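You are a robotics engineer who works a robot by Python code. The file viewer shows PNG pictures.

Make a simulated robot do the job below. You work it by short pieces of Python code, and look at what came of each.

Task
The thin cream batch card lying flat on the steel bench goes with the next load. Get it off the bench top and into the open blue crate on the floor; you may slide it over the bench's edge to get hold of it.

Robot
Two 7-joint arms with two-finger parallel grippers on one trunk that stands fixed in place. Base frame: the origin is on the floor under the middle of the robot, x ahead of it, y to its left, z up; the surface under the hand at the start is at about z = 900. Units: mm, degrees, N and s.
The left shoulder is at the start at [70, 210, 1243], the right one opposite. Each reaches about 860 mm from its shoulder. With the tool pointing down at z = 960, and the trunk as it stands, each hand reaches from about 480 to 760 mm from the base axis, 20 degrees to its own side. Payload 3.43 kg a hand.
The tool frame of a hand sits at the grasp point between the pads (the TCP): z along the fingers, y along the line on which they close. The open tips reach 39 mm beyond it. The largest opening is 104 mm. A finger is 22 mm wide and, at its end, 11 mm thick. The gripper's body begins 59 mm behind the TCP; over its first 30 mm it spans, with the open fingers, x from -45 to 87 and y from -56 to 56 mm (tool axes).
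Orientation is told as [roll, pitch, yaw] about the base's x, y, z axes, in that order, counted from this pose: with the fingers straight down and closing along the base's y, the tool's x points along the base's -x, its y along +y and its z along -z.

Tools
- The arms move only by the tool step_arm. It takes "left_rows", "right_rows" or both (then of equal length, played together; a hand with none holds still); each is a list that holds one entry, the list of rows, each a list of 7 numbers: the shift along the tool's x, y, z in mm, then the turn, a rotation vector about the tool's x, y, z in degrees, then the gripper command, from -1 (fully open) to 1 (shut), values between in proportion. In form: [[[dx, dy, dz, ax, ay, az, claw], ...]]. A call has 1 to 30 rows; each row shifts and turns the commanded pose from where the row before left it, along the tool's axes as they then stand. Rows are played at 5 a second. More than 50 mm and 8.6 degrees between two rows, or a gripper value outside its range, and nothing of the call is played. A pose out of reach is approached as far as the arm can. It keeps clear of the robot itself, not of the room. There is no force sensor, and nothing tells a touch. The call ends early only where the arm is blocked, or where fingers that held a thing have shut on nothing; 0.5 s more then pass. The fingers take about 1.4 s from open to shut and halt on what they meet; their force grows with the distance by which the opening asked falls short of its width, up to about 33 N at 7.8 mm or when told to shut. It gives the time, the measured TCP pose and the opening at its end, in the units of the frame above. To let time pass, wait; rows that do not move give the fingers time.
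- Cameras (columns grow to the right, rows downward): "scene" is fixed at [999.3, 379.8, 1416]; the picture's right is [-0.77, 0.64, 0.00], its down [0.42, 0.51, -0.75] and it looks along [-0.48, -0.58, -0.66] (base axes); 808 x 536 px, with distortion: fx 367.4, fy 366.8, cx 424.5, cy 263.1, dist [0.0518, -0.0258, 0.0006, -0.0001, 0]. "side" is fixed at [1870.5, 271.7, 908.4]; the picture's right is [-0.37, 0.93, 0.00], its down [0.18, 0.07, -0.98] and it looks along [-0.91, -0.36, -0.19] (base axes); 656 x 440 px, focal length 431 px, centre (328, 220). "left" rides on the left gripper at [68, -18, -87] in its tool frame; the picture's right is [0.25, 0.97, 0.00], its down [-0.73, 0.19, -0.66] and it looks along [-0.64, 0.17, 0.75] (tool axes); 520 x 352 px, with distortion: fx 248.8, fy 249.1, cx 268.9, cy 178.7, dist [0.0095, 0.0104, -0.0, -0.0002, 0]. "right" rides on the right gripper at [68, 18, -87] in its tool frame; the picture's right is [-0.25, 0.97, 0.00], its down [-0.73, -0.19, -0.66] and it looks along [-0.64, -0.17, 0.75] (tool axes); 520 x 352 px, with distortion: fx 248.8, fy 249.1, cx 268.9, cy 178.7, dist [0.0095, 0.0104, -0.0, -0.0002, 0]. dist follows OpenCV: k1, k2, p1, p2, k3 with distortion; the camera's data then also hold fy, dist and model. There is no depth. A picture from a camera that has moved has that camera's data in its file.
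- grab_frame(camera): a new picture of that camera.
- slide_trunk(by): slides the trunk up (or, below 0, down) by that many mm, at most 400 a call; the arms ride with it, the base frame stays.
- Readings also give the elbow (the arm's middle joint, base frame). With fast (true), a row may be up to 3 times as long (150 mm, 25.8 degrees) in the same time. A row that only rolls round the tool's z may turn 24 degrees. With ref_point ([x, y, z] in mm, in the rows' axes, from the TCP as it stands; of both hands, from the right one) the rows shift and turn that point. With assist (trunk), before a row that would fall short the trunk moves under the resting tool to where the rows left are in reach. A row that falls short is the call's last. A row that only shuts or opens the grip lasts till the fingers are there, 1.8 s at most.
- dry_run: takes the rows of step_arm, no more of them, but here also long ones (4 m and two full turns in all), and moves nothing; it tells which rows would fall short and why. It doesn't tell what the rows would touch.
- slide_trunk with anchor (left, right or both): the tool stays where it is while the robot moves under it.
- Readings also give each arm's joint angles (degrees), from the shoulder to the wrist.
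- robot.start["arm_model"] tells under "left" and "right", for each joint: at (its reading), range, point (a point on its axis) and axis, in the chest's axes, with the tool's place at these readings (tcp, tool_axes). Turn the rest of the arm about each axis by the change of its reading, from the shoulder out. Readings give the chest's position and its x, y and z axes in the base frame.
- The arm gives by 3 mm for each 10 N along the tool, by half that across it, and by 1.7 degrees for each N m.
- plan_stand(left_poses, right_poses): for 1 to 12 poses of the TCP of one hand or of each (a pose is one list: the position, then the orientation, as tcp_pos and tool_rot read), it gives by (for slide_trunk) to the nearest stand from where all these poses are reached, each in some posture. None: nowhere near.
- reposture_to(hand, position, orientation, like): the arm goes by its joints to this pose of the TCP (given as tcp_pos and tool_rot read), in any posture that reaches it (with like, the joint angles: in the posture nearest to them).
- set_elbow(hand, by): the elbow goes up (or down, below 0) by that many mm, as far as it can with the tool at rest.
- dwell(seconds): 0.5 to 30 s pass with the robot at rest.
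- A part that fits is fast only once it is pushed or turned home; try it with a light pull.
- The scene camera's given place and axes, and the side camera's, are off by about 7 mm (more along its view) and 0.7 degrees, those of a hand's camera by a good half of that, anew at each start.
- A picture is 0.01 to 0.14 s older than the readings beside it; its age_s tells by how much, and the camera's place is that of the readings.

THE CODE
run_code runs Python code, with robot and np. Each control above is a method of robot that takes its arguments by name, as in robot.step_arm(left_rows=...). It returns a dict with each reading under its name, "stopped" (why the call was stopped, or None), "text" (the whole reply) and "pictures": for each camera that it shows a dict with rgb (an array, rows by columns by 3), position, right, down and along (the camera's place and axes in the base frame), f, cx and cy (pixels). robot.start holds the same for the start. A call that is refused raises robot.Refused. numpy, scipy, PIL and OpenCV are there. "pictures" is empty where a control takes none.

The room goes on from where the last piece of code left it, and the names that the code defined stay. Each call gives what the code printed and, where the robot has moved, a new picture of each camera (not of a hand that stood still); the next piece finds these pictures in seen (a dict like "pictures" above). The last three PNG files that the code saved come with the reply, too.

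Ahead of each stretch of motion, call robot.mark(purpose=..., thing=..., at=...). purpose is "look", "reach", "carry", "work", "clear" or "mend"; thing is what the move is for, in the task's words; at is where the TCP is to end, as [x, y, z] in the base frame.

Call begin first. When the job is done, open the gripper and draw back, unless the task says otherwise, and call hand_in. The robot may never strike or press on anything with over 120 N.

Request:
begin()

```text
The code runs in /workdir/runs/start0.
clock: 0.0
left_tcp_pos: [514.7, -4.9, 1177.7]
left_tool_rot: [0.0, 0.0, 0.0]
left_opening: 103.8
left_joint angles: [125.1, 1.0, -105.9, 77.4, -83.7, 37.3, 163.5]
left_elbow: [365.9, 184.3, 1441.6]
right_tcp_pos: [330.2, -498.8, 1106.7]
right_tool_rot: [0.1, 0.1, 0.0]
right_opening: 104.0
right_joint angles: [1.8, 121.9, -7.0, 115.9, -70.7, 26.2, 118.0]
right_elbow: [94.7, -513.1, 1428.6]
trunk travel left (down, up): [-737.0, 203.0]
chest position: [3.1, -2.2, 1242.0]
chest axes: [[1.0, 0.0, -0.0032], [0.0, 1.0, 0.0022], [0.0032, -0.0022, 1.0]]
at 0 s; pictures: scene, right, left, side
```

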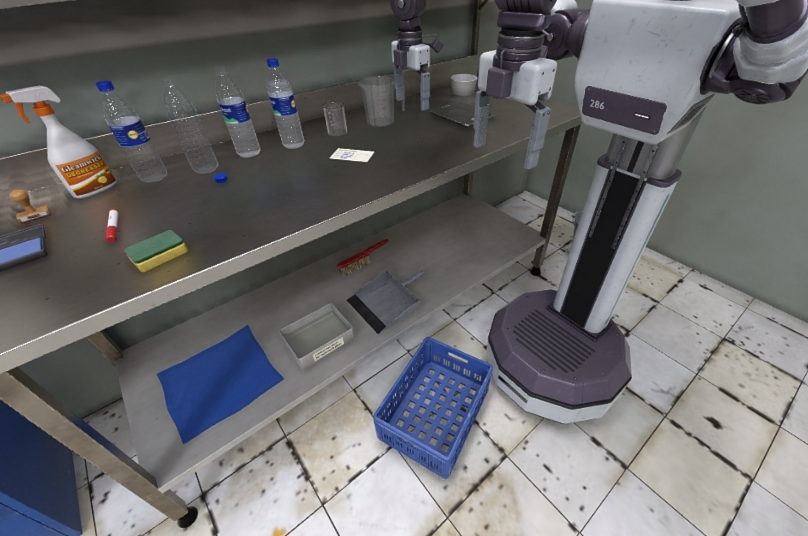

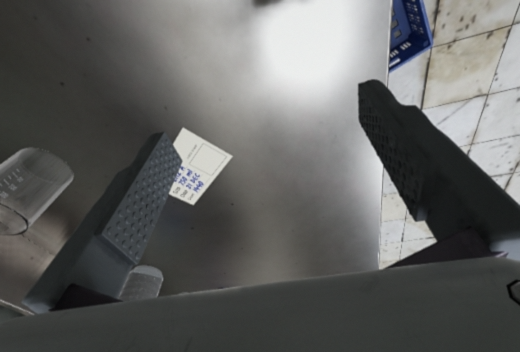

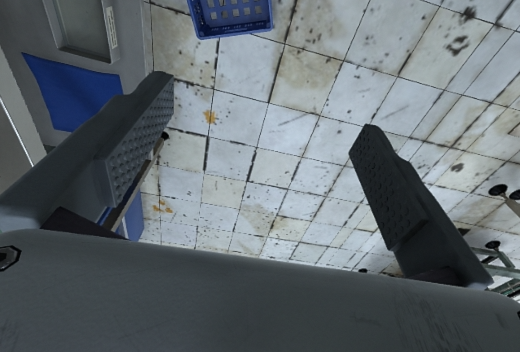

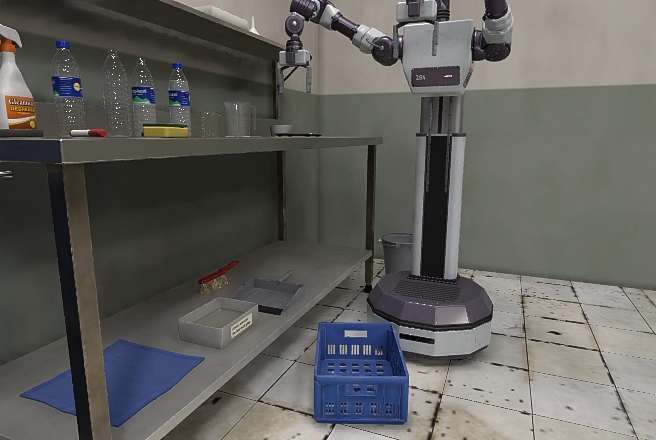

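```python
import numpy as np, cv2
from PIL import Image
S=robot.start
print(S.keys())
for k,v in S.items():
    if k not in('pictures',): print(k,v)
P=S['pictures']
for k,v in P.items():
    print(k,{a:(b if a!='rgb' else b.shape) for a,b in v.items()})
    Image.fromarray(v['rgb']).save(f's_{k}.png')
import os;print(os.getcwd())
```

```text
dict_keys(['stopped', 'text', 'clock', 'left_tcp_pos', 'left_tool_rot', 'left_opening', 'left_joint angles', 'left_elbow', 'right_tcp_pos', 'right_tool_rot', 'right_opening', 'right_joint angles', 'right_elbow', 'trunk travel left (down, up)', 'chest position', 'chest axes', 'pictures', 'arm_model'])
stopped None
text clock: 0.0
left_tcp_pos: [514.7, -4.9, 1177.7]
left_tool_rot: [0.0, 0.0, 0.0]
left_opening: 103.8
left_joint angles: [125.1, 1.0, -105.9, 77.4, -83.7, 37.3, 163.5]
left_elbow: [365.9, 184.3, 1441.6]
right_tcp_pos: [330.2, -498.8, 1106.7]
right_tool_rot: [0.1, 0.1, 0.0]
right_opening: 104.0
right_joint angles: [1.8, 121.9, -7.0, 115.9, -70.7, 26.2, 118.0]
right_elbow: [94.7, -513.1, 1428.6]
trunk travel left (down, up): [-737.0, 203.0]
chest position: [3.1, -2.2, 1242.0]
chest axes: [[1.0, 0.0, -0.0032], [0.0, 1.0, 0.0022], [0.0032, -0.0022, 1.0]]
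clock 0.0
left_tcp_pos [514.7, -4.9, 1177.7]
left_tool_rot [0.0, 0.0, 0.0]
left_opening 103.8
left_joint angles [125.1, 1.0, -105.9, 77.4, -83.7, 37.3, 163.5]
left_elbow [365.9, 184.3, 1441.6]
right_tcp_pos [330.2, -498.8, 1106.7]
right_tool_rot [0.1, 0.1, 0.0]
right_opening 104.0
right_joint angles [1.8, 121.9, -7.0, 115.9, -70.7, 26.2, 118.0]
right_elbow [94.7, -513.1, 1428.6]
trunk travel left (down, up) [-737.0, 203.0]
chest position [3.1, -2.2, 1242.0]
chest axes [[1.0, 0.0, -0.0032], [0.0, 1.0, 0.0022], [0.0032, -0.0022, 1.0]]
arm_model {'left': {'at': [125.1, 1.01, -105.95, 77.43, -83.67, 37.32, 163.54], 'range': [[-66.0, 170.0], [-23.0, 147.0], [-147.0, 147.0], [2.0, 144.0], [-84.0, 84.0], [-115.0, 115.0], [-172.0, 172.0]], 'point': [[66.0, 141.6, 0.1], [66.0, 212.3, 0.0], [153.0, 214.3, 61.5], [361.1, 189.8, 198.6], [461.3, -11.8, 198.9], [505.7, 0.9, 138.9], [506.0, 0.7, 83.9]], 'axis': [[0.0, -1.0, 0.0022], [-0.5777, 0.0018, 0.8163], [-0.8162, -0.0189, -0.5775], [0.5515, 0.273, -0.7883], [-0.759, -0.2278, -0.6099], [-0.2832, 0.9591, -0.0058], [-0.0061, 0.0042, 1.0]], 'slides': [False, False, False, False, False, False, False], 'tcp': [506.9, 0.1, -60.6], 'tool_axes': [[-1.0, 0.0002, -0.0061], [0.0002, 1.0, -0.0042], [0.0061, -0.0042, -1.0]]}, 'right': {'at': [1.81, 121.91, -6.96, 115.92, -70.68, 26.23, 118.01], 'range': [[-66.0, 170.0], [-23.0, 147.0], [-147.0, 147.0], [2.0, 144.0], [-84.0, 84.0], [-115.0, 115.0], [-172.0, 172.0]], 'point': [[66.0, -136.1, 0.8], [66.0, -206.8, 0.9], [64.0, -297.1, 57.4], [89.6, -509.8, 187.1], [303.9, -463.9, 135.3], [320.0, -493.7, 67.5], [320.3, -493.9, 12.5]], 'axis': [[0.0, -1.0, 0.0022], [-0.9994, -0.0001, -0.0348], [-0.0184, -0.8477, 0.5301], [0.0918, 0.5265, 0.8452], [0.4187, -0.7905, 0.447], [0.883, 0.4694, 0.0031], [0.0054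, -0.0035, -1.0]], 'slides': [False, False, False, False, False, False, False], 'tcp': [321.1, -494.4, -132.0], 'tool_axes': [[-1.0, 0.0003, -0.0054], [0.0003, 1.0, -0.0035], [0.0054, -0.0035, -1.0]]}}
scene {'position': array([ 999.3,  379.8, 1416. ]), 'right': array([-0.7694,  0.6388,  0.    ]), 'down': array([ 0.4211,  0.5072, -0.7519]), 'along': array([-0.4803, -0.5785, -0.6593]), 'f': 367.4, 'cx': 424.5, 'cy': 263.1, 'fy': 366.8, 'dist': array([ 0.0518, -0.0258,  0.0006, -0.0001,  0.    ]), 'model': 'radial', 'age_s': 0.074, 'rgb': (536, 808, 3)}
right {'position': array([ 259.4, -480.2, 1192.5]), 'right': array([0.2534, 0.9673, 0.0024]), 'down': array([ 0.7301, -0.1929,  0.6556]), 'along': array([ 0.6347, -0.1644, -0.7551]), 'f': 248.8, 'cx': 268.9, 'cy': 178.7, 'fy': 249.1, 'dist': array([ 0.0095,  0.0104, -0.    , -0.0002,  0.    ]), 'model': 'radial', 'age_s': 0.017, 'rgb': (352, 520, 3)}
left {'position': array([ 447.2,  -25.1, 1266.1]), 'right': array([-2.532e-01,  9.674e-01, -1.000e-04]), 'down': array([0.7287, 0.1909, 0.6577]), 'along': array([ 0.6363,  0.1665, -0.7533]), 'f': 248.8, 'cx': 268.9, 'cy': 178.7, 'fy': 249.1, 'dist': array([ 0.0095,  0.0104, -0.    , -0.0002,  0.    ]), 'model': 'radial', 'age_s': 0.033, 'rgb': (352, 520, 3)}
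side {'position': array([1870.5,  271.7,  908.4]), 'right': array([-0.3685,  0.9296,  0.    ]), 'down': array([ 0.1797,  0.0713, -0.9811]), 'along': array([-0.9121, -0.3616, -0.1933]), 'f': 430.8, 'cx': 328.0, 'cy': 220.0, 'age_s': 0.069, 'rgb': (440, 656, 3)}
/workdir/runs/start0
at 0 s; pictures: s_right.png, s_left.png, s_side.png
```

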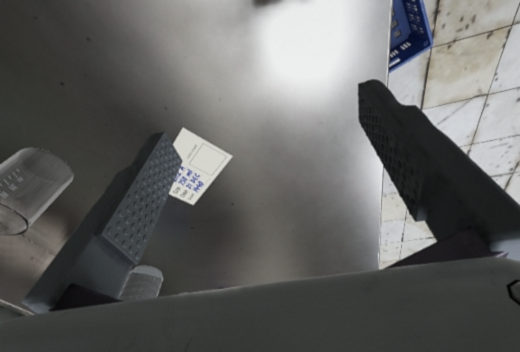

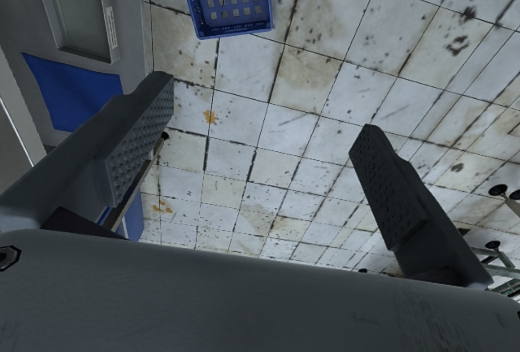

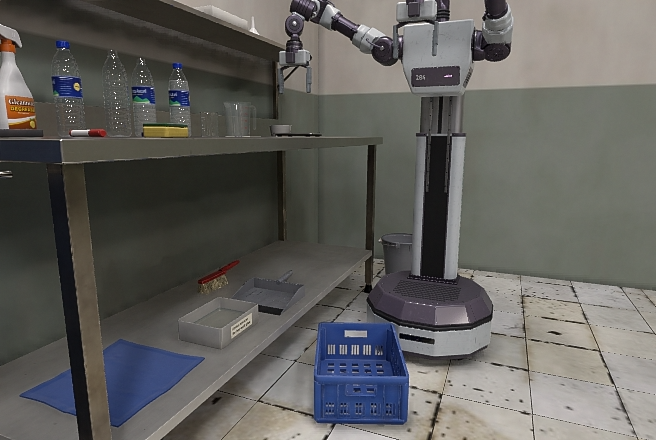

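```python
def K(c): return np.array([[c['f'],0,c['cx']],[0,c.get('fy',c['f']),c['cy']],[0,0,1]])
def Rc(c): return np.stack([c['right'],c['down'],c['along']],1)
def ray(c,uv):
    d=c.get('dist',None)
    if d is None: d=np.zeros(5)
    p=cv2.undistortPoints(np.array([[uv]],float),K(c),np.array(d,float))[0,0]
    r=Rc(c)@np.array([p[0],p[1],1.]); return r/np.linalg.norm(r)
def onz(c,uv,z):
    r=ray(c,uv); o=np.array(c['position']); return o+r*(z-o[2])/r[2]
def proj(c,X):
    X=np.atleast_2d(np.array(X,float)); q=(X-c['position'])@Rc(c)
    d=c.get('dist',None)
    if d is None: d=np.zeros(5)
    return cv2.projectPoints(q,np.zeros(3),np.zeros(3),K(c),np.array(d,float))[0][:,0]
def tri(obs):
    A=np.zeros((3,3));b=np.zeros(3)
    for c,uv in obs:
        r=ray(c,uv);M=np.eye(3)-np.outer(r,r);A+=M;b+=M@c['position']
    X=np.linalg.solve(A,b)
    return X,[np.linalg.norm(np.cross(ray(c,uv),X-c['position'])) for c,uv in obs]
from PIL import ImageDraw
def zoom(c,box,s,name,pts=None,grid=10):
    x0,y0,x1,y1=box
    im=Image.fromarray(c['rgb']).crop(box).resize(((x1-x0)*s,(y1-y0)*s),Image.BICUBIC)
    d=ImageDraw.Draw(im)
    for x in range((x0//grid+1)*grid,x1,grid):
        d.line([((x-x0+.5)*s,0),((x-x0+.5)*s,6)],fill='yellow'); d.text(((x-x0+.5)*s+2,6),str(x),fill='yellow')
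    for y in range((y0//grid+1)*grid,y1,grid):
        d.line([(0,(y-y0+.5)*s),(6,(y-y0+.5)*s)],fill='yellow'); d.text((8,(y-y0+.5)*s-5),str(y),fill='yellow')
    if pts is not None:
        for u,v in pts:
            X=(u-x0+.5)*s;Y=(v-y0+.5)*s
            d.line([(X-5,Y),(X+5,Y)],fill='red');d.line([(X,Y-5),(X,Y+5)],fill='red')
    im.save(name)
zoom(P['scene'],(315,125,405,185),10,'a.png')
zoom(P['right'],(150,110,250,220),8,'b.png')
zoom(P['scene'],(360,320,510,490),5,'c.png')
```

```text
at 0 s; pictures: a.png, b.png, c.png
```

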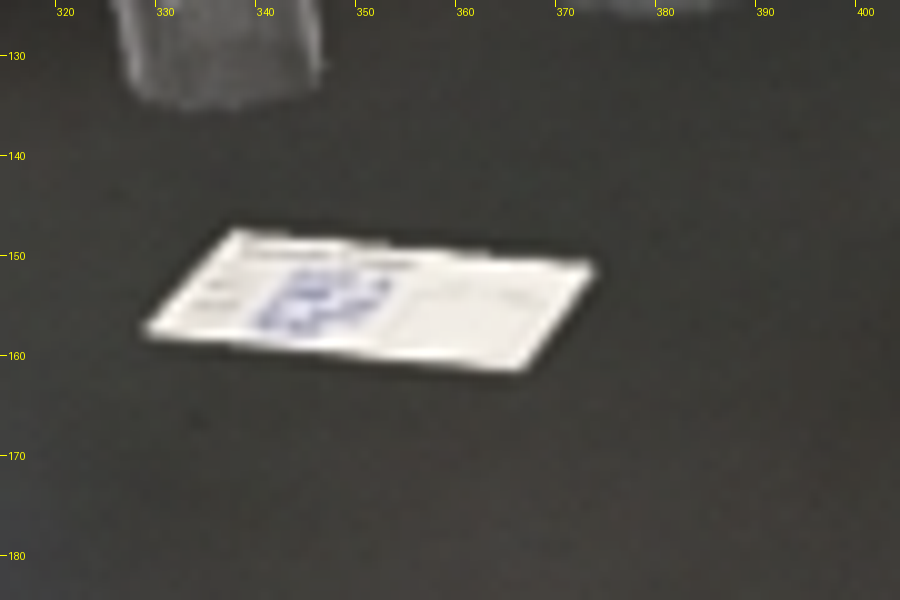

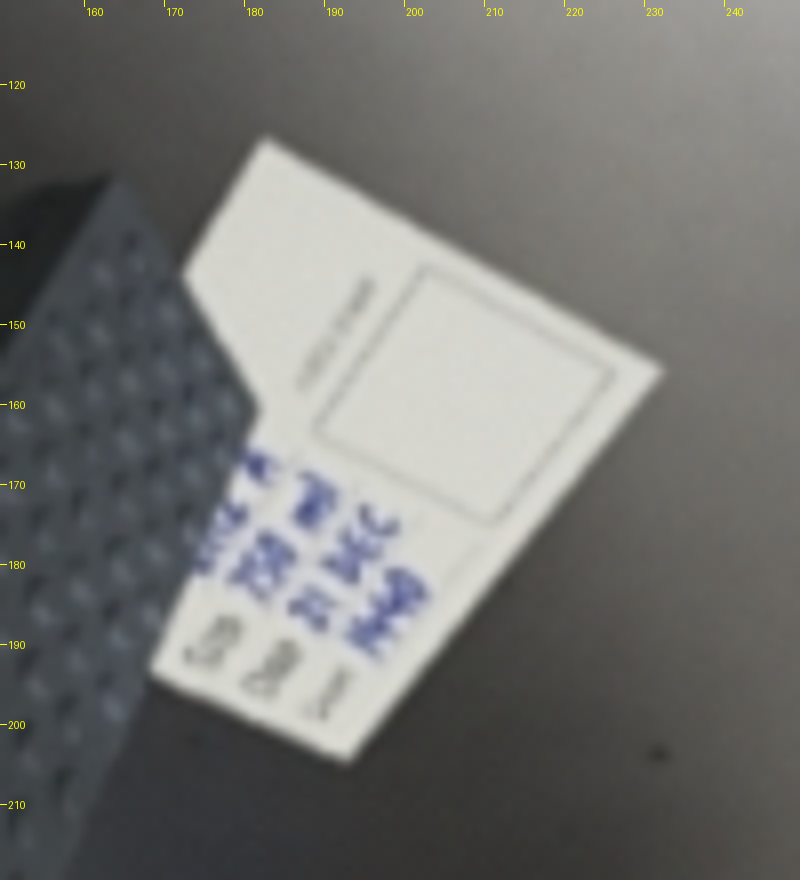

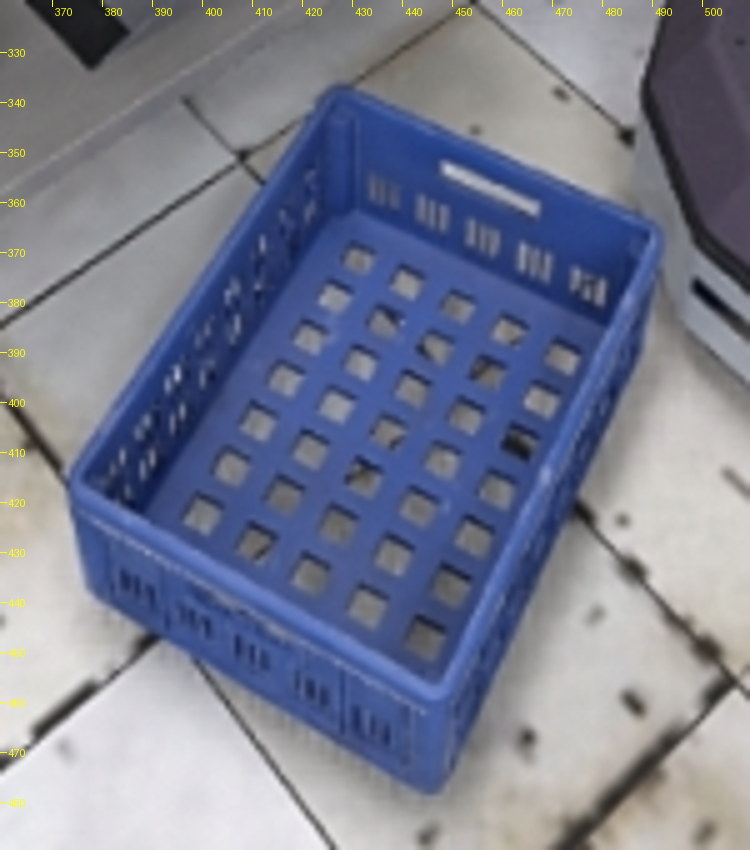

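```python
np.set_printoptions(precision=1,suppress=True)
sc,ri,le,si=P['scene'],P['right'],P['left'],P['side']
for n,a,b in [('B',(374,151),(182.5,126.4)),('C',(367,161.7),(232.6,155.8)),('D',(328.7,157.7),(193,205))]:
    print(n,tri([(sc,a),(ri,b)]),onz(sc,a,900),onz(ri,b,900))
print('A',onz(sc,(338,147.3),900))
zoom(si,(300,305,420,435),7,'a.png')
zoom(ri,(340,0,460,280),4,'b.png')
zoom(sc,(340,90,600,260),4,'c.png',grid=20)
```

```text
B (array([ 386.6, -628.6,  892.3]), [np.float64(6.496105439249997), np.float64(6.496105439249944)]) [ 396.4 -602.9  900. ] [ 388.4 -630.6  900. ]
C (array([ 447.5, -579.5,  892.4]), [np.float64(7.885188731803268), np.float64(7.885188731803491)]) [ 455.9 -552.8  900. ] [ 449.7 -583.4  900. ]
D (array([ 526.1, -679.7,  894.3]), [np.float64(8.211196327934951), np.float64(8.211196327934795)]) [ 533.6 -651.6  900. ] [ 529.7 -684.4  900. ]
A [ 472.4 -700.8  900. ]
at 0 s; pictures: a.png, b.png, c.png
```

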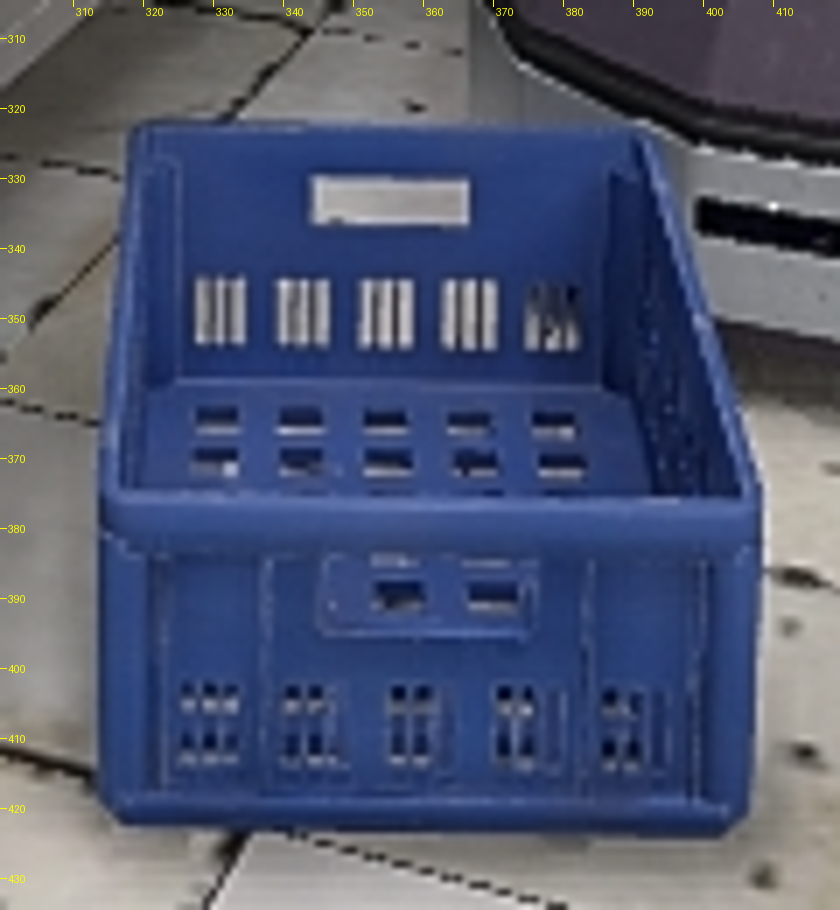

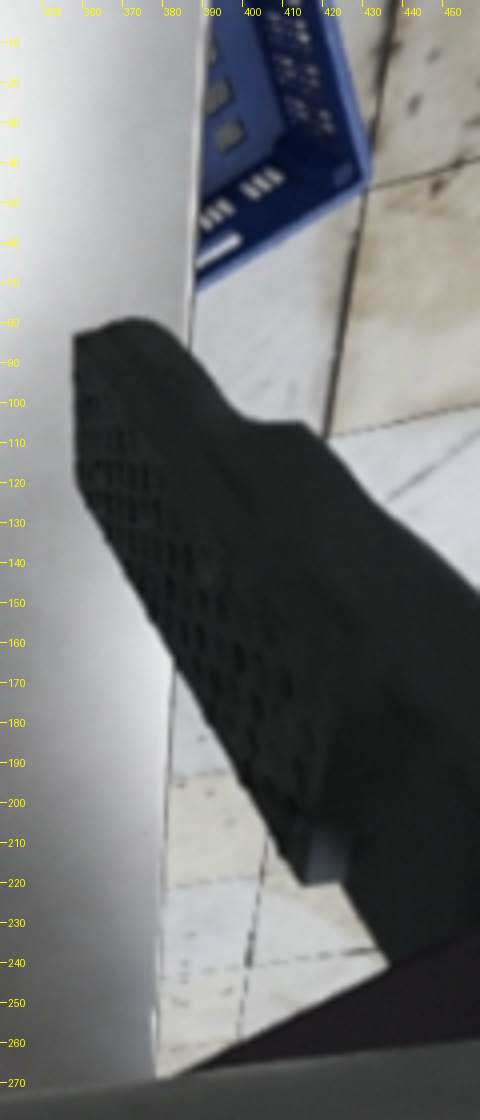

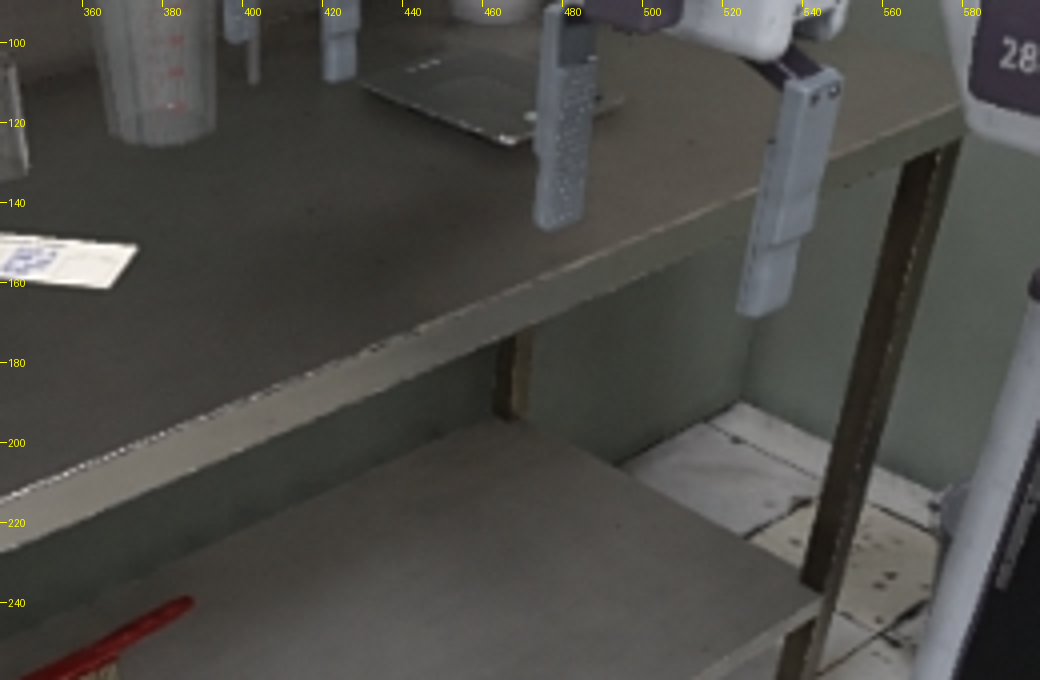

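```python
for uv in [(391,5),(388.3,60),(387,80),(382.5,170),(380,220),(378.5,265)]:
    print('ri edge',onz(ri,uv,900))
for uv in [(340,213),(400,189.5),(470,160),(526,137.5),(575,117),(0,354),(100,313),(200,271)]:
    print('sc edge',onz(sc,uv,900))
for n,a,b in [('far left',(426,336),(318,322)),('far right',(492.5,365),(392,322.5)),('near right',(447.5,461),(408.5,378)),('near left',(373,416),(313.5,377))]:
    print(n,tri([(sc,a),(si,b)]))
print('bottom',tri([(sc,(446,479)),(si,(406,424))]))
zoom(sc,(0,180,280,400),4,'a.png',grid=20)
zoom(si,(0,90,400,190),3,'b.png',grid=20)
zoom(le,(150,0,300,80),7,'c.png',grid=10)
```

```text
ri edge [ 321.1 -374.   900. ]
ri edge [ 372.  -373.5  900. ]
ri edge [ 394.2 -373.7  900. ]
ri edge [ 532.3 -373.6  900. ]
ri edge [ 652.8 -373.9  900. ]
ri edge [ 812.5 -372.9  900. ]
sc edge [ 664.6 -355.8  900. ]
sc edge [ 478.5 -353.1  900. ]
sc edge [ 202.5 -358.   900. ]
sc edge [ -66.3 -355.7  900. ]
sc edge [-358.7 -357.7  900. ]
sc edge [1299.8 -342.6  900. ]
sc edge [1161.5 -342.3  900. ]
sc edge [ 992.8 -348.   900. ]
far left (array([ 383.5, -356.8,  171.8]), [np.float64(4.361717063587647), np.float64(4.361717063587835)])
far right (array([272.3, -83.6, 169.8]), [np.float64(2.0173821808589176), np.float64(2.0173821808590686)])
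near right (array([640.2,  57.9, 163.9]), [np.float64(3.776614004471232), np.float64(3.776614004471212)])
near left (array([ 741.2, -219.2,  160.9]), [np.float64(5.93556509241139), np.float64(5.9355650924113394)])
bottom (array([636. ,  55.2,  -1.2]), [np.float64(3.9298723445402794), np.float64(3.9298723445403287)])
at 0 s; pictures: a.png, b.png, c.png
```

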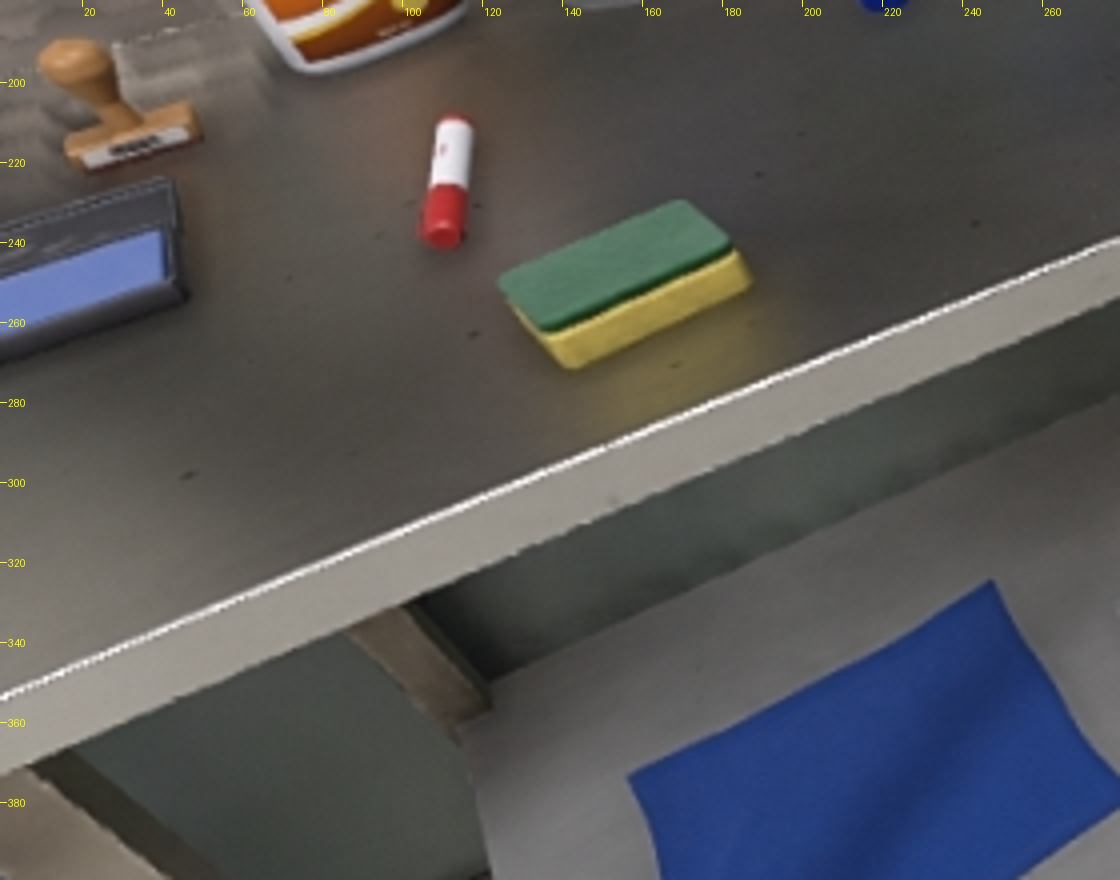

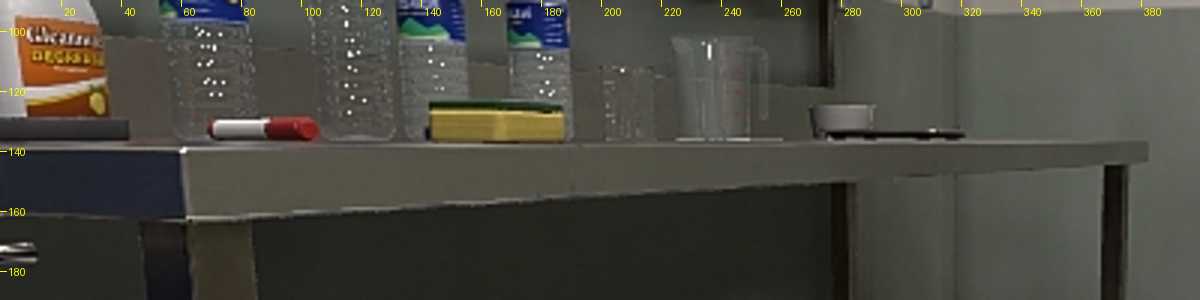

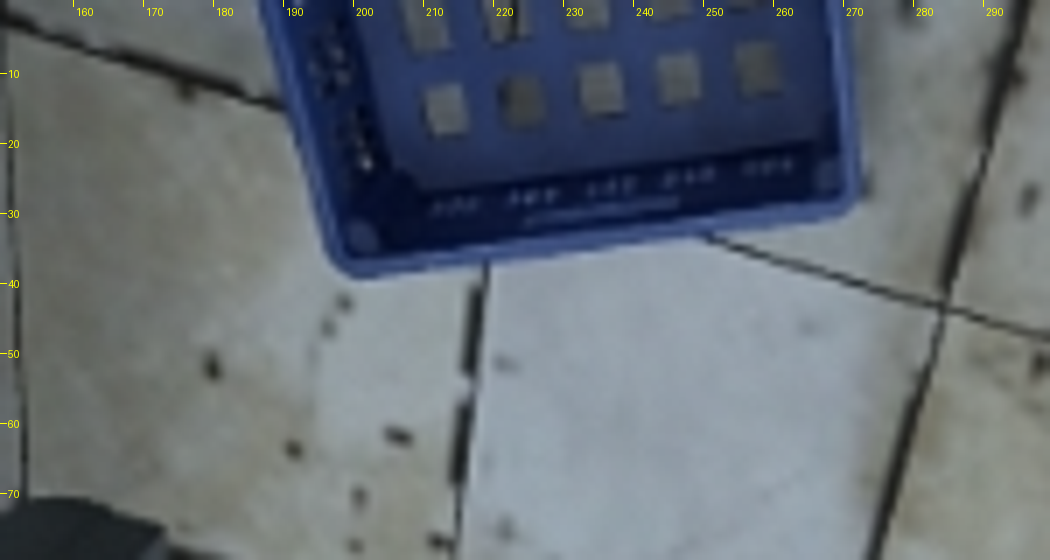

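```python
from scipy.spatial.transform import Rotation as Rot
R0=np.diag([-1.,1,-1])
def toolR(rpy): return Rot.from_euler('xyz',rpy,degrees=True).as_matrix()@R0
def rpy(R): return Rot.from_matrix(R@R0.T).as_euler('xyz',degrees=True)
def tips(r,h,z=39):
    p=np.array(r[h+'_tcp_pos']);R=toolR(r[h+'_tool_rot']);o=r[h+'_opening']/2
    return np.array([p+R@np.array([x,s*(o+t),z]) for s in(-1,1) for t in (0,11) for x in(-11,11)])
zoom(sc,(460,60,560,180),8,'a.png',pts=proj(sc,tips(S,'left')))
zoom(sc,(380,30,450,120),10,'b.png',pts=proj(sc,tips(S,'right')))
zoom(le,(0,40,520,330),2,'c.png',pts=proj(le,tips(S,'left')),grid=40)
print(proj(le,tips(S,'left')),proj(ri,tips(S,'right')))
for h,c in(('left',le),('right',ri)):
    R=toolR(S[h+'_tool_rot']);print(R.T@(c['position']-S[h+'_tcp_pos']),np.round(R.T@Rc(c),3).tolist())
```

```text
[[179.3 120.8]
 [180.2  82.6]
 [158.9 116.2]
 [157.5  76.9]
 [347.6 158.5]
 [364.9 128.7]
 [363.3 162. ]
 [382.  132.9]] [[193.4 165.1]
 [176.3 135.9]
 [177.6 168.5]
 [159.2 140. ]
 [362.5 128. ]
 [362.   90.7]
 [383.  123.5]
 [384.8  85. ]]
[ 67.5 -20.2 -88.4] [[0.253, -0.729, -0.636], [0.967, 0.191, 0.166], [0.0, -0.658, 0.753]]
[ 70.9  18.7 -85.6] [[-0.253, -0.729, -0.636], [0.967, -0.192, -0.166], [-0.001, -0.657, 0.754]]
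at 0 s; pictures: a.png, b.png, c.png
```

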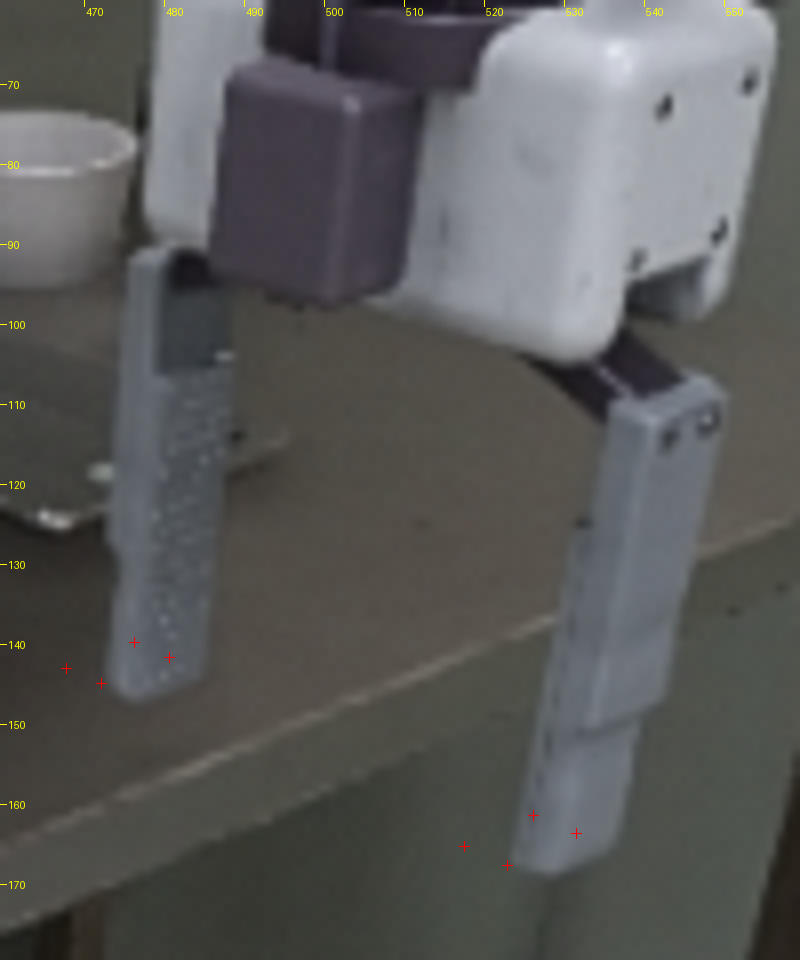

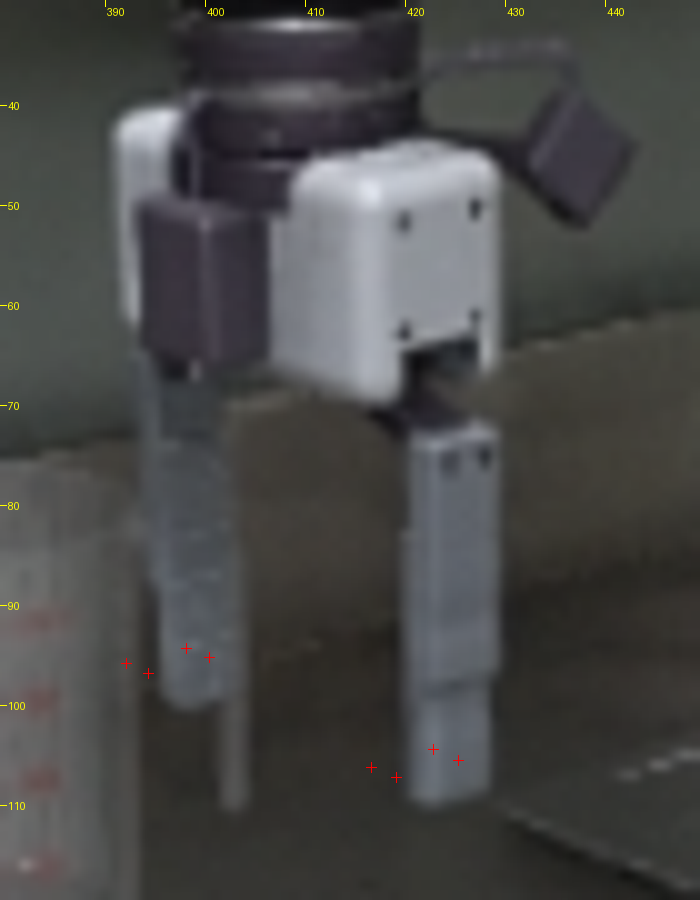

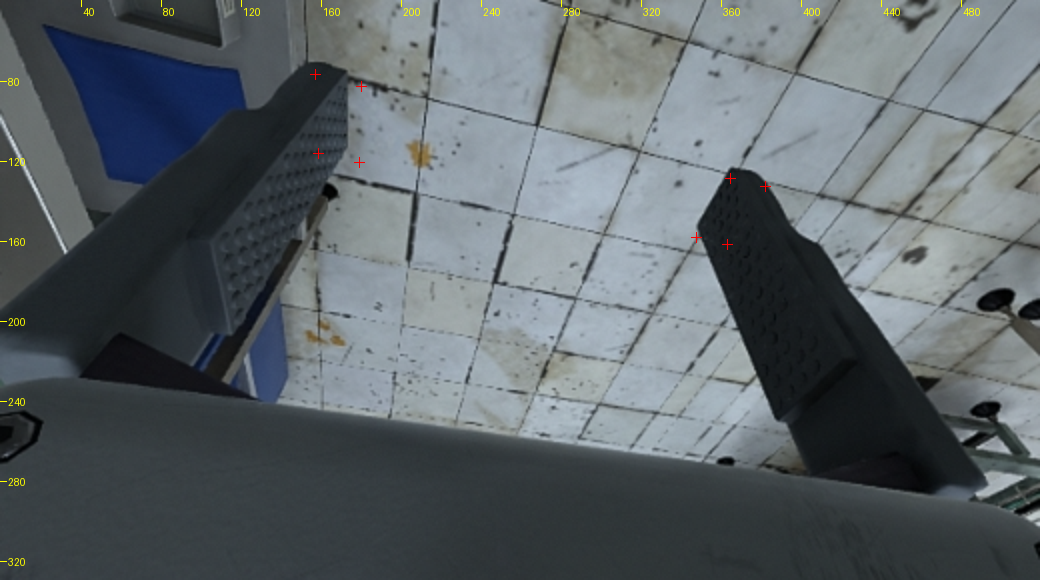

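```python
zoom(si,(265,50,325,105),14,'a.png',pts=proj(si,tips(S,'right')),grid=5)
zoom(si,(405,15,465,75),14,'b.png',pts=proj(si,tips(S,'left')),grid=5)
zoom(si,(195,115,290,160),12,'c.png',grid=5)
print(proj(si,tips(S,'right')),proj(si,tips(S,'left')))
print(proj(sc,tips(S,'right')),proj(sc,tips(S,'left')))
```

```text
[[275.9  93. ]
 [278.6  93.5]
 [273.4  93.2]
 [276.1  93.6]
 [300.3  92. ]
 [302.8  92.5]
 [303.   91.9]
 [305.4  92.4]] [[391.   57.4]
 [392.7  58.6]
 [387.4  57.6]
 [389.2  58.8]
 [425.8  55.1]
 [427.   56.3]
 [429.6  54.8]
 [430.7  56.1]]
[[394.4  96.8]
 [400.4  95.3]
 [392.2  95.9]
 [398.2  94.4]
 [416.7 106.2]
 [422.8 104.5]
 [419.2 107.3]
 [425.3 105.5]] [[472.1 145. ]
 [480.7 141.7]
 [467.8 143. ]
 [476.4 139.8]
 [517.6 165.3]
 [526.2 161.4]
 [522.9 167.7]
 [531.6 163.7]]
at 0 s; pictures: a.png, b.png, c.png
```

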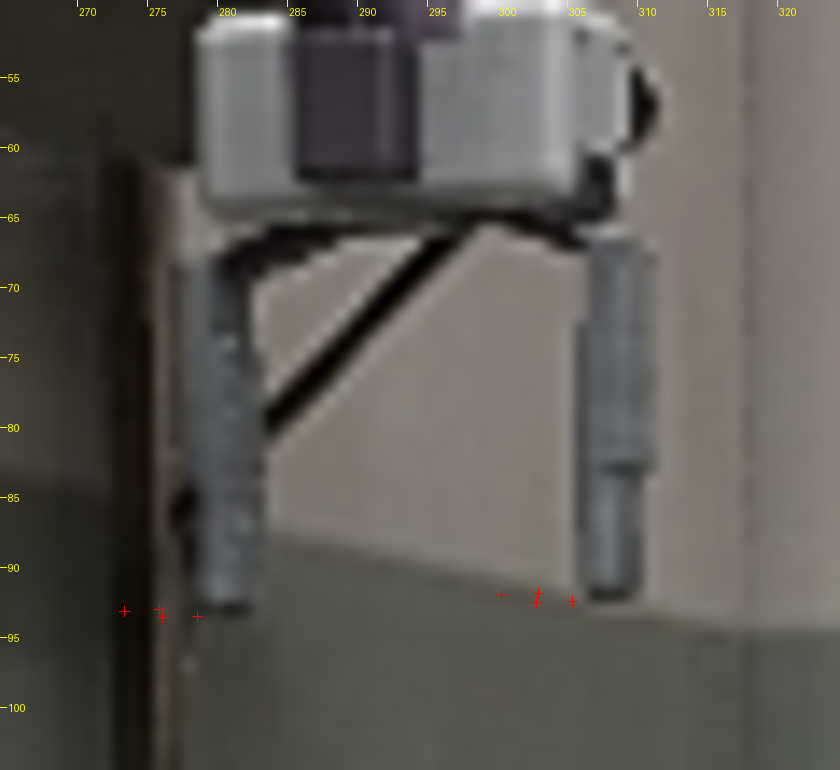

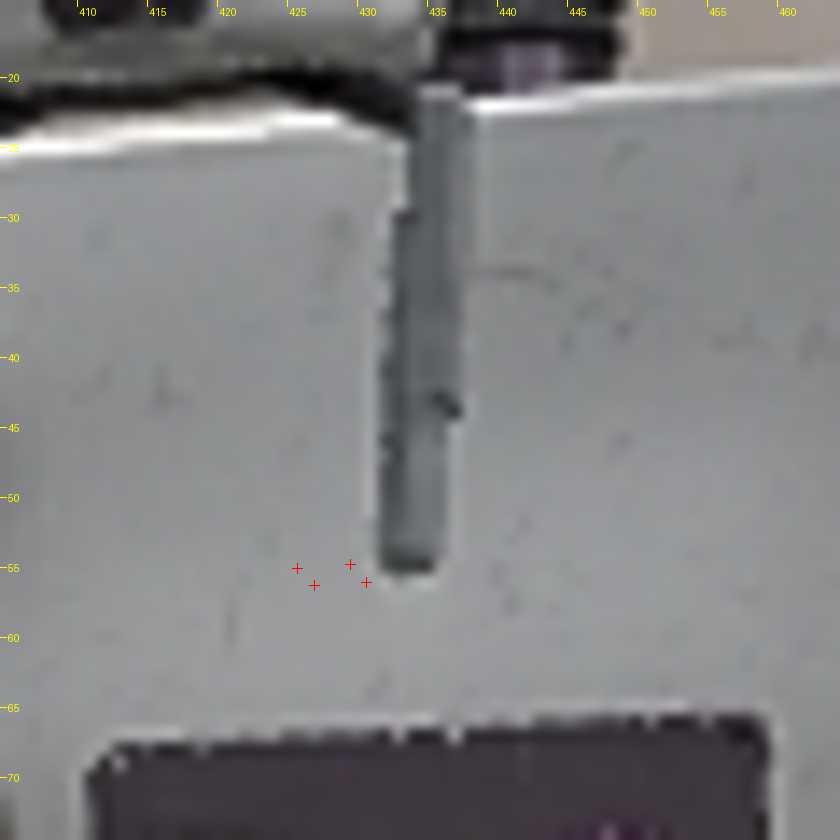

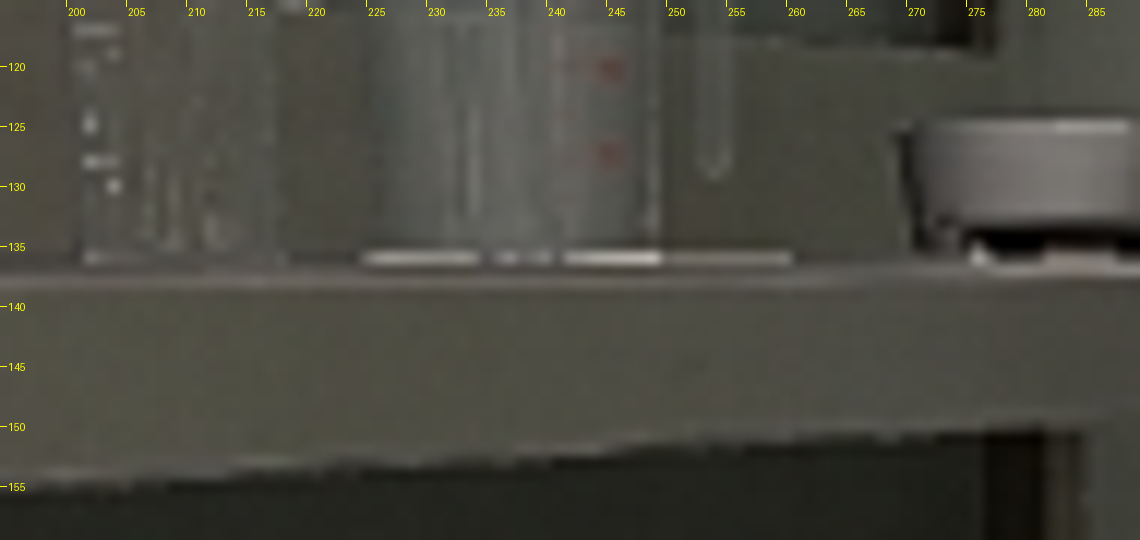

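```python
from scipy.optimize import least_squares
def corr(c,d):
    # correction in camera axes
    R=Rc(c); u,s,vt=np.linalg.svd(R); R=u@vt
    R2=R@Rot.from_rotvec(np.radians(d[3:6])).as_matrix()
    e=dict(c); e['position']=np.array(c['position'])+R@d[:3]
    e['right'],e['down'],e['along']=R2.T
    return e
def cardpts(cx,cy,a,L,W,z):
    u=np.array([np.cos(a),np.sin(a),0]);v=np.array([np.sin(a),-np.cos(a),0]);c=np.array([cx,cy,z])
    # u: from D to C (towards the stamp box), v: from B to C
    return np.array([c-u*L/2-v*W/2,c+u*L/2-v*W/2,c+u*L/2+v*W/2,c-u*L/2+v*W/2])
TL,TR=tips(S,'left'),tips(S,'right')
def unpack(x):
    return dict(sc=x[0:6],si=x[6:12],ri=x[12:18],le=x[18:24],zb=x[24],ye=x[25],k=x[26],card=x[27:32],cr=x[32:38])
def res0(x):
    q=unpack(x);r=[]
    C={n:corr(c,q[n]) for n,c in(('sc',sc),('si',si),('ri',ri),('le',le))}
    for n,s in(('sc',1),('si',1),('ri',.55),('le',.55)):
        r+=list(q[n]/(s*np.array([5,5,8,.5,.5,.5])))
    def o(n,X,uv,s): r.extend(((proj(C[n],X)-np.array(uv))/s).ravel())
    o('sc',TL[[0,1,2,4,7]],[(476.3,147.5),(485,144.5),(472.4,145.5),(523,167.7),(536.7,166)],.7)
    o('sc',[TR[:4].mean(0),TR[4:].mean(0)],[(399.4,99.2),(424.5,109)],.6)
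    o('si',[TR[:4].mean(0),TR[4:].mean(0),TL[4:].mean(0)],[(280.8,93),(307.8,92),(433.6,54.8)],.5)
    cp=cardpts(*q['card'],q['zb']+.5)
    o('sc',cp,[(338,147.3),(374.3,151),(367,161.7),(328.5,157.7)],.5)
    o('ri',cp[1:],[(182.5,126.3),(232.7,155.8),(193,205.2)],.4)
    o('si',cp[[2]],[(260.5,136.1)],.7)
    # edge
    def e(n,uv,s):
        p=onz(C[n],uv,q['zb']); y=q['ye']+q['k']*(p[0]-450)
        a,b=proj(C[n],[[p[0],y,q['zb']],[p[0]+10,y+10*q['k'],q['zb']]]);t=(b-a)/np.linalg.norm(b-a)
        d=np.array(uv)-a; r.append((d[0]*t[1]-d[1]*t[0])/s)
    for uv in [(391,5),(388.3,60),(387.3,80),(382.5,170),(380,220),(378.5,265)]: e('ri',uv,.7)
    for uv in [(340,213.5),(400,189.5),(470,160.5),(526,137.5),(575,117),(0,353.6),(100,311.7),(200,270.7)]: e('sc',uv,.8)
    cr=q['cr'];cc=cardpts(*cr[:5],cr[5])
    o('sc',cc,[(492.5+.7,365),(447.5,461.5),(372.3,416),(426,335.3)],1.5)
    o('si',cc,[(392,322.5),(409,379),(313.5,378),(318,322)],1.5)
    o('le',cc[[1,2]],[(272.7,30),(197,40)],1.5)
    o('ri',cc[[0]],[(433,46)],1.5)
    r.append((q['zb']-900)/6)
    return r
x0=np.r_[np.zeros(24),900,-373,0,459,-657,np.radians(128),127,77,510,-150,np.radians(21),400,300,165]
sol=least_squares(res0,x0);q=unpack(sol.x)
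np.set_printoptions(precision=2,suppress=True)
print(q,sol.cost,len(sol.fun));cov=np.linalg.inv(sol.jac.T@sol.jac);print(np.sqrt(np.diag(cov))[24:])
print(np.degrees(q['card'][2]),np.degrees(q['cr'][2]));print(cardpts(*q['card'],q['zb']));print(cardpts(*q['cr']))
print(np.round(sol.fun,1))
```

```text
{'sc': array([-14.15,  -2.58, -16.92,  -0.03,  -0.19,   1.53]), 'si': array([10.94, -3.25, 27.18,  0.15, -0.83, -0.8 ]), 'ri': array([-11.62,   9.2 , -20.1 ,   3.97,  -1.19,  -2.24]), 'le': array([ 0.3 , 10.52, 15.19, -2.2 ,  0.16, -0.15]), 'zb': np.float64(890.6849740331805), 'ye': np.float64(-383.6925363448632), 'k': np.float64(-0.025431735544619066), 'card': array([ 441.52, -681.93,    2.26,  133.5 ,   81.89]), 'cr': array([ 610.94, -124.77,    0.35,  293.21,  264.6 ,  248.16])} 808.4561645024284 97
[1.47 1.98 0.   1.93 2.6  0.01 1.24 0.91 3.45 2.89 0.01 4.36 3.32 4.32]
129.6433210260708 20.186742493925077
[[ 452.58 -759.46  890.68]
 [ 367.4  -656.66  890.68]
 [ 430.46 -604.41  890.68]
 [ 515.64 -707.21  890.68]]
[[ 427.69  -51.19  248.16]
 [ 702.88   49.99  248.16]
 [ 794.19 -198.36  248.16]
 [ 518.99 -299.54  248.16]]
[ -2.8  -0.5  -2.1  -0.1  -0.4   3.1   2.2  -0.7   3.4   0.3  -1.7  -1.6
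  -4.2   3.3  -4.6  14.4  -4.3  -8.2   0.1   3.8   3.5  -8.    0.6  -0.5
   0.8   0.2   0.   -0.6   0.1   0.4  -1.   -1.6  -1.1  -2.   -1.8   0.5
  -2.1   0.2  -0.7  -0.3  -0.3  -0.1   3.8   1.    0.5  -0.4   2.4  -3.4
   3.6  -3.4   2.7  -0.3   1.3  -0.6  -1.3   1.6   0.8   2.9  -5.6   5.
  -2.5  -0.5   0.    1.6   2.5   4.2  -1.6  -0.5  -0.1   0.7   1.1  -2.
  -1.9  -1.9  -9.3  10.1  -4.1  -2.5  -1.6   0.3  -7.4  10.    2.    2.3
  -1.9  -6.1   0.7  -7.4   1.7   1.2  -1.4   4.6   1.6   2.8  -2.9 -20.3
  -1.6]
at 0 s; pictures: none, as the robot has not moved
```

```python
def res0(x,extra=None):
    q=unpack(x);r=[]
    C={n:corr(c,q[n]) for n,c in(('sc',sc),('si',si),('ri',ri),('le',le))}
    for n,s in(('sc',1),('si',1),('ri',.55),('le',.55)):
        r+=list(q[n]/(s*np.array([5,5,8,.5,.5,.5])))
    def o(n,X,uv,s): r.extend(((proj(C[n],X)-np.array(uv))/s).ravel())
    o('sc',TL[[0,1,2,4,7]],[(476.3,147.5),(485,144.5),(472.4,145.5),(523,167.7),(536.7,166)],.7)
    o('sc',[TR[:4].mean(0),TR[4:].mean(0)],[(399.4,99.2),(424.5,109)],.6)
    o('si',[TR[:4].mean(0),TR[4:].mean(0),TL[4:].mean(0)],[(280.8,93),(307.8,92),(433.6,54.8)],.5)
    cp=cardpts(*q['card'],q['zb']+.5)
    o('sc',cp,[(338,147.3),(374.3,151),(367,161.7),(328.5,157.7)],.5)
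    o('ri',cp[1:],[(182.5,126.3),(232.7,155.8),(193,205.2)],.4)
    o('si',cp[[2]],[(260.5,136.1)],.7)
    def e(n,uv,s):
        p=onz(C[n],uv,q['zb']); y=q['ye']+q['k']*(p[0]-450)
        a,b=proj(C[n],[[p[0],y,q['zb']],[p[0]+10,y+10*q['k'],q['zb']]]);t=(b-a)/np.linalg.norm(b-a)
        d=np.array(uv)-a; r.append((d[0]*t[1]-d[1]*t[0])/s)
    for uv in [(391,5),(388.3,60),(387.3,80),(382.5,170),(380,220),(378.5,265)]: e('ri',uv,.7)
    for uv in [(340,213.5),(400,189.5),(470,160.5),(526,137.5),(575,117),(0,353.6),(100,311.7),(200,270.7)]: e('sc',uv,.8)
    cr=q['cr'];cc=cardpts(*cr[:5],cr[5])
    o('sc',cc,[(492.5+.7,365),(447.5,461.5),(372.3,416),(426,335.3)],1.5)
    o('si',cc,[(392,322.5),(409,379),(313.5,378),(318,322)],1.5)
    o('le',cc[[1,2]],[(272.7,30),(197,40)],1.5)
    o('ri',cc[[1]],[(433,46)],1.5)
    r.append((q['zb']-900)/6)
    return r
sol=least_squares(res0,x0);q=unpack(sol.x)
print(q,sol.cost,len(sol.fun));cov=np.linalg.inv(sol.jac.T@sol.jac);print(np.sqrt(np.diag(cov))[24:])
print(np.degrees(q['card'][2]),np.degrees(q['cr'][2]));print(cardpts(*q['card'],q['zb']));print(cardpts(*q['cr']))
print(np.round(sol.fun,1))
SC=corr(sc,q['sc']);SI=corr(si,q['si'])
for n,uv in [('beaker',(337,131)),('jug',(380,121)),('bottle',(293,143)),('scale c',(466,125)),('scale l',(429,111)),('scale r',(495,114)),('cap',(221,180))]:
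    print(n,onz(SC,uv,q['zb']))
zoom(sc,(240,0,600,140),3,'a.png',grid=20)
zoom(si,(140,0,540,140),3,'b.png',grid=20)
```

```text
{'sc': array([-4.47, -1.82,  1.29,  0.35, -0.43,  0.42]), 'si': array([-1.66,  0.69,  0.43, -0.03, -0.54, -0.16]), 'ri': array([ 0.78, -0.14,  1.24, -0.01, -0.03, -0.19]), 'le': array([ 0.38,  0.74,  1.31, -0.18,  0.08,  0.02]), 'zb': np.float64(899.78067955445), 'ye': np.float64(-373.7483580806281), 'k': np.float64(0.004034545412530384), 'card': array([ 459.46, -656.89,    2.24,  129.05,   77.58]), 'cr': array([ 512.57, -168.27,    0.37,  400.88,  299.16,  164.17])} 8.702653477512692 97
[1.42 1.92 0.   1.85 2.51 0.01 1.21 0.87 4.31 3.32 0.01 5.76 3.65 4.96]
128.22971028917667 21.340217506010635
[[ 468.91 -731.58  899.78]
 [ 389.06 -630.2   899.78]
 [ 450.   -582.2   899.78]
 [ 529.86 -683.57  899.78]]
[[ 271.44 -101.88  164.17]
 [ 644.84   44.    164.17]
 [ 753.7  -234.65  164.17]
 [ 380.31 -380.53  164.17]]
[-0.9 -0.4  0.2  0.7 -0.9  0.8 -0.3  0.1  0.1 -0.1 -1.1 -0.3  0.3 -0.1
  0.3 -0.  -0.1 -0.7  0.1  0.3  0.3 -0.6  0.3  0.1  0.4  0.3  0.2 -0.2
 -0.3  0.5 -0.5  0.1  0.1 -0.1  0.1 -0.3 -0.4  0.   0.1 -0.3 -0.1 -0.5
  0.   0.2 -0.5  0.8  0.6 -0.1  0.  -0.8 -0.  -0.  -0.4  0.5  0.7 -0.
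 -0.3 -0.6 -0.3  1.  -0.3  0.3  0.4 -0.2 -0.6 -0.1 -0.8 -0.1 -0.1  0.4
  0.5  0.8  0.2 -0.3  0.2 -0.1  0.6 -0.3 -0.6  0.5  0.4  0.   0.2  0.4
  0.1 -0.5 -0.2 -0.4  0.   0.4  0.   0.3  0.2  0.3 -0.9 -0.1 -0. ]
beaker [ 397.23 -862.77  899.78]
jug [ 220.96 -843.37  899.78]
bottle [ 566.19 -865.2   899.78]
scale c [   1.26 -596.34  899.78]
scale l [   7.29 -803.95  899.78]
scale r [-165.11 -602.87  899.78]
cap [ 838.17 -750.95  899.78]
at 0 s; pictures: a.png, b.png
```

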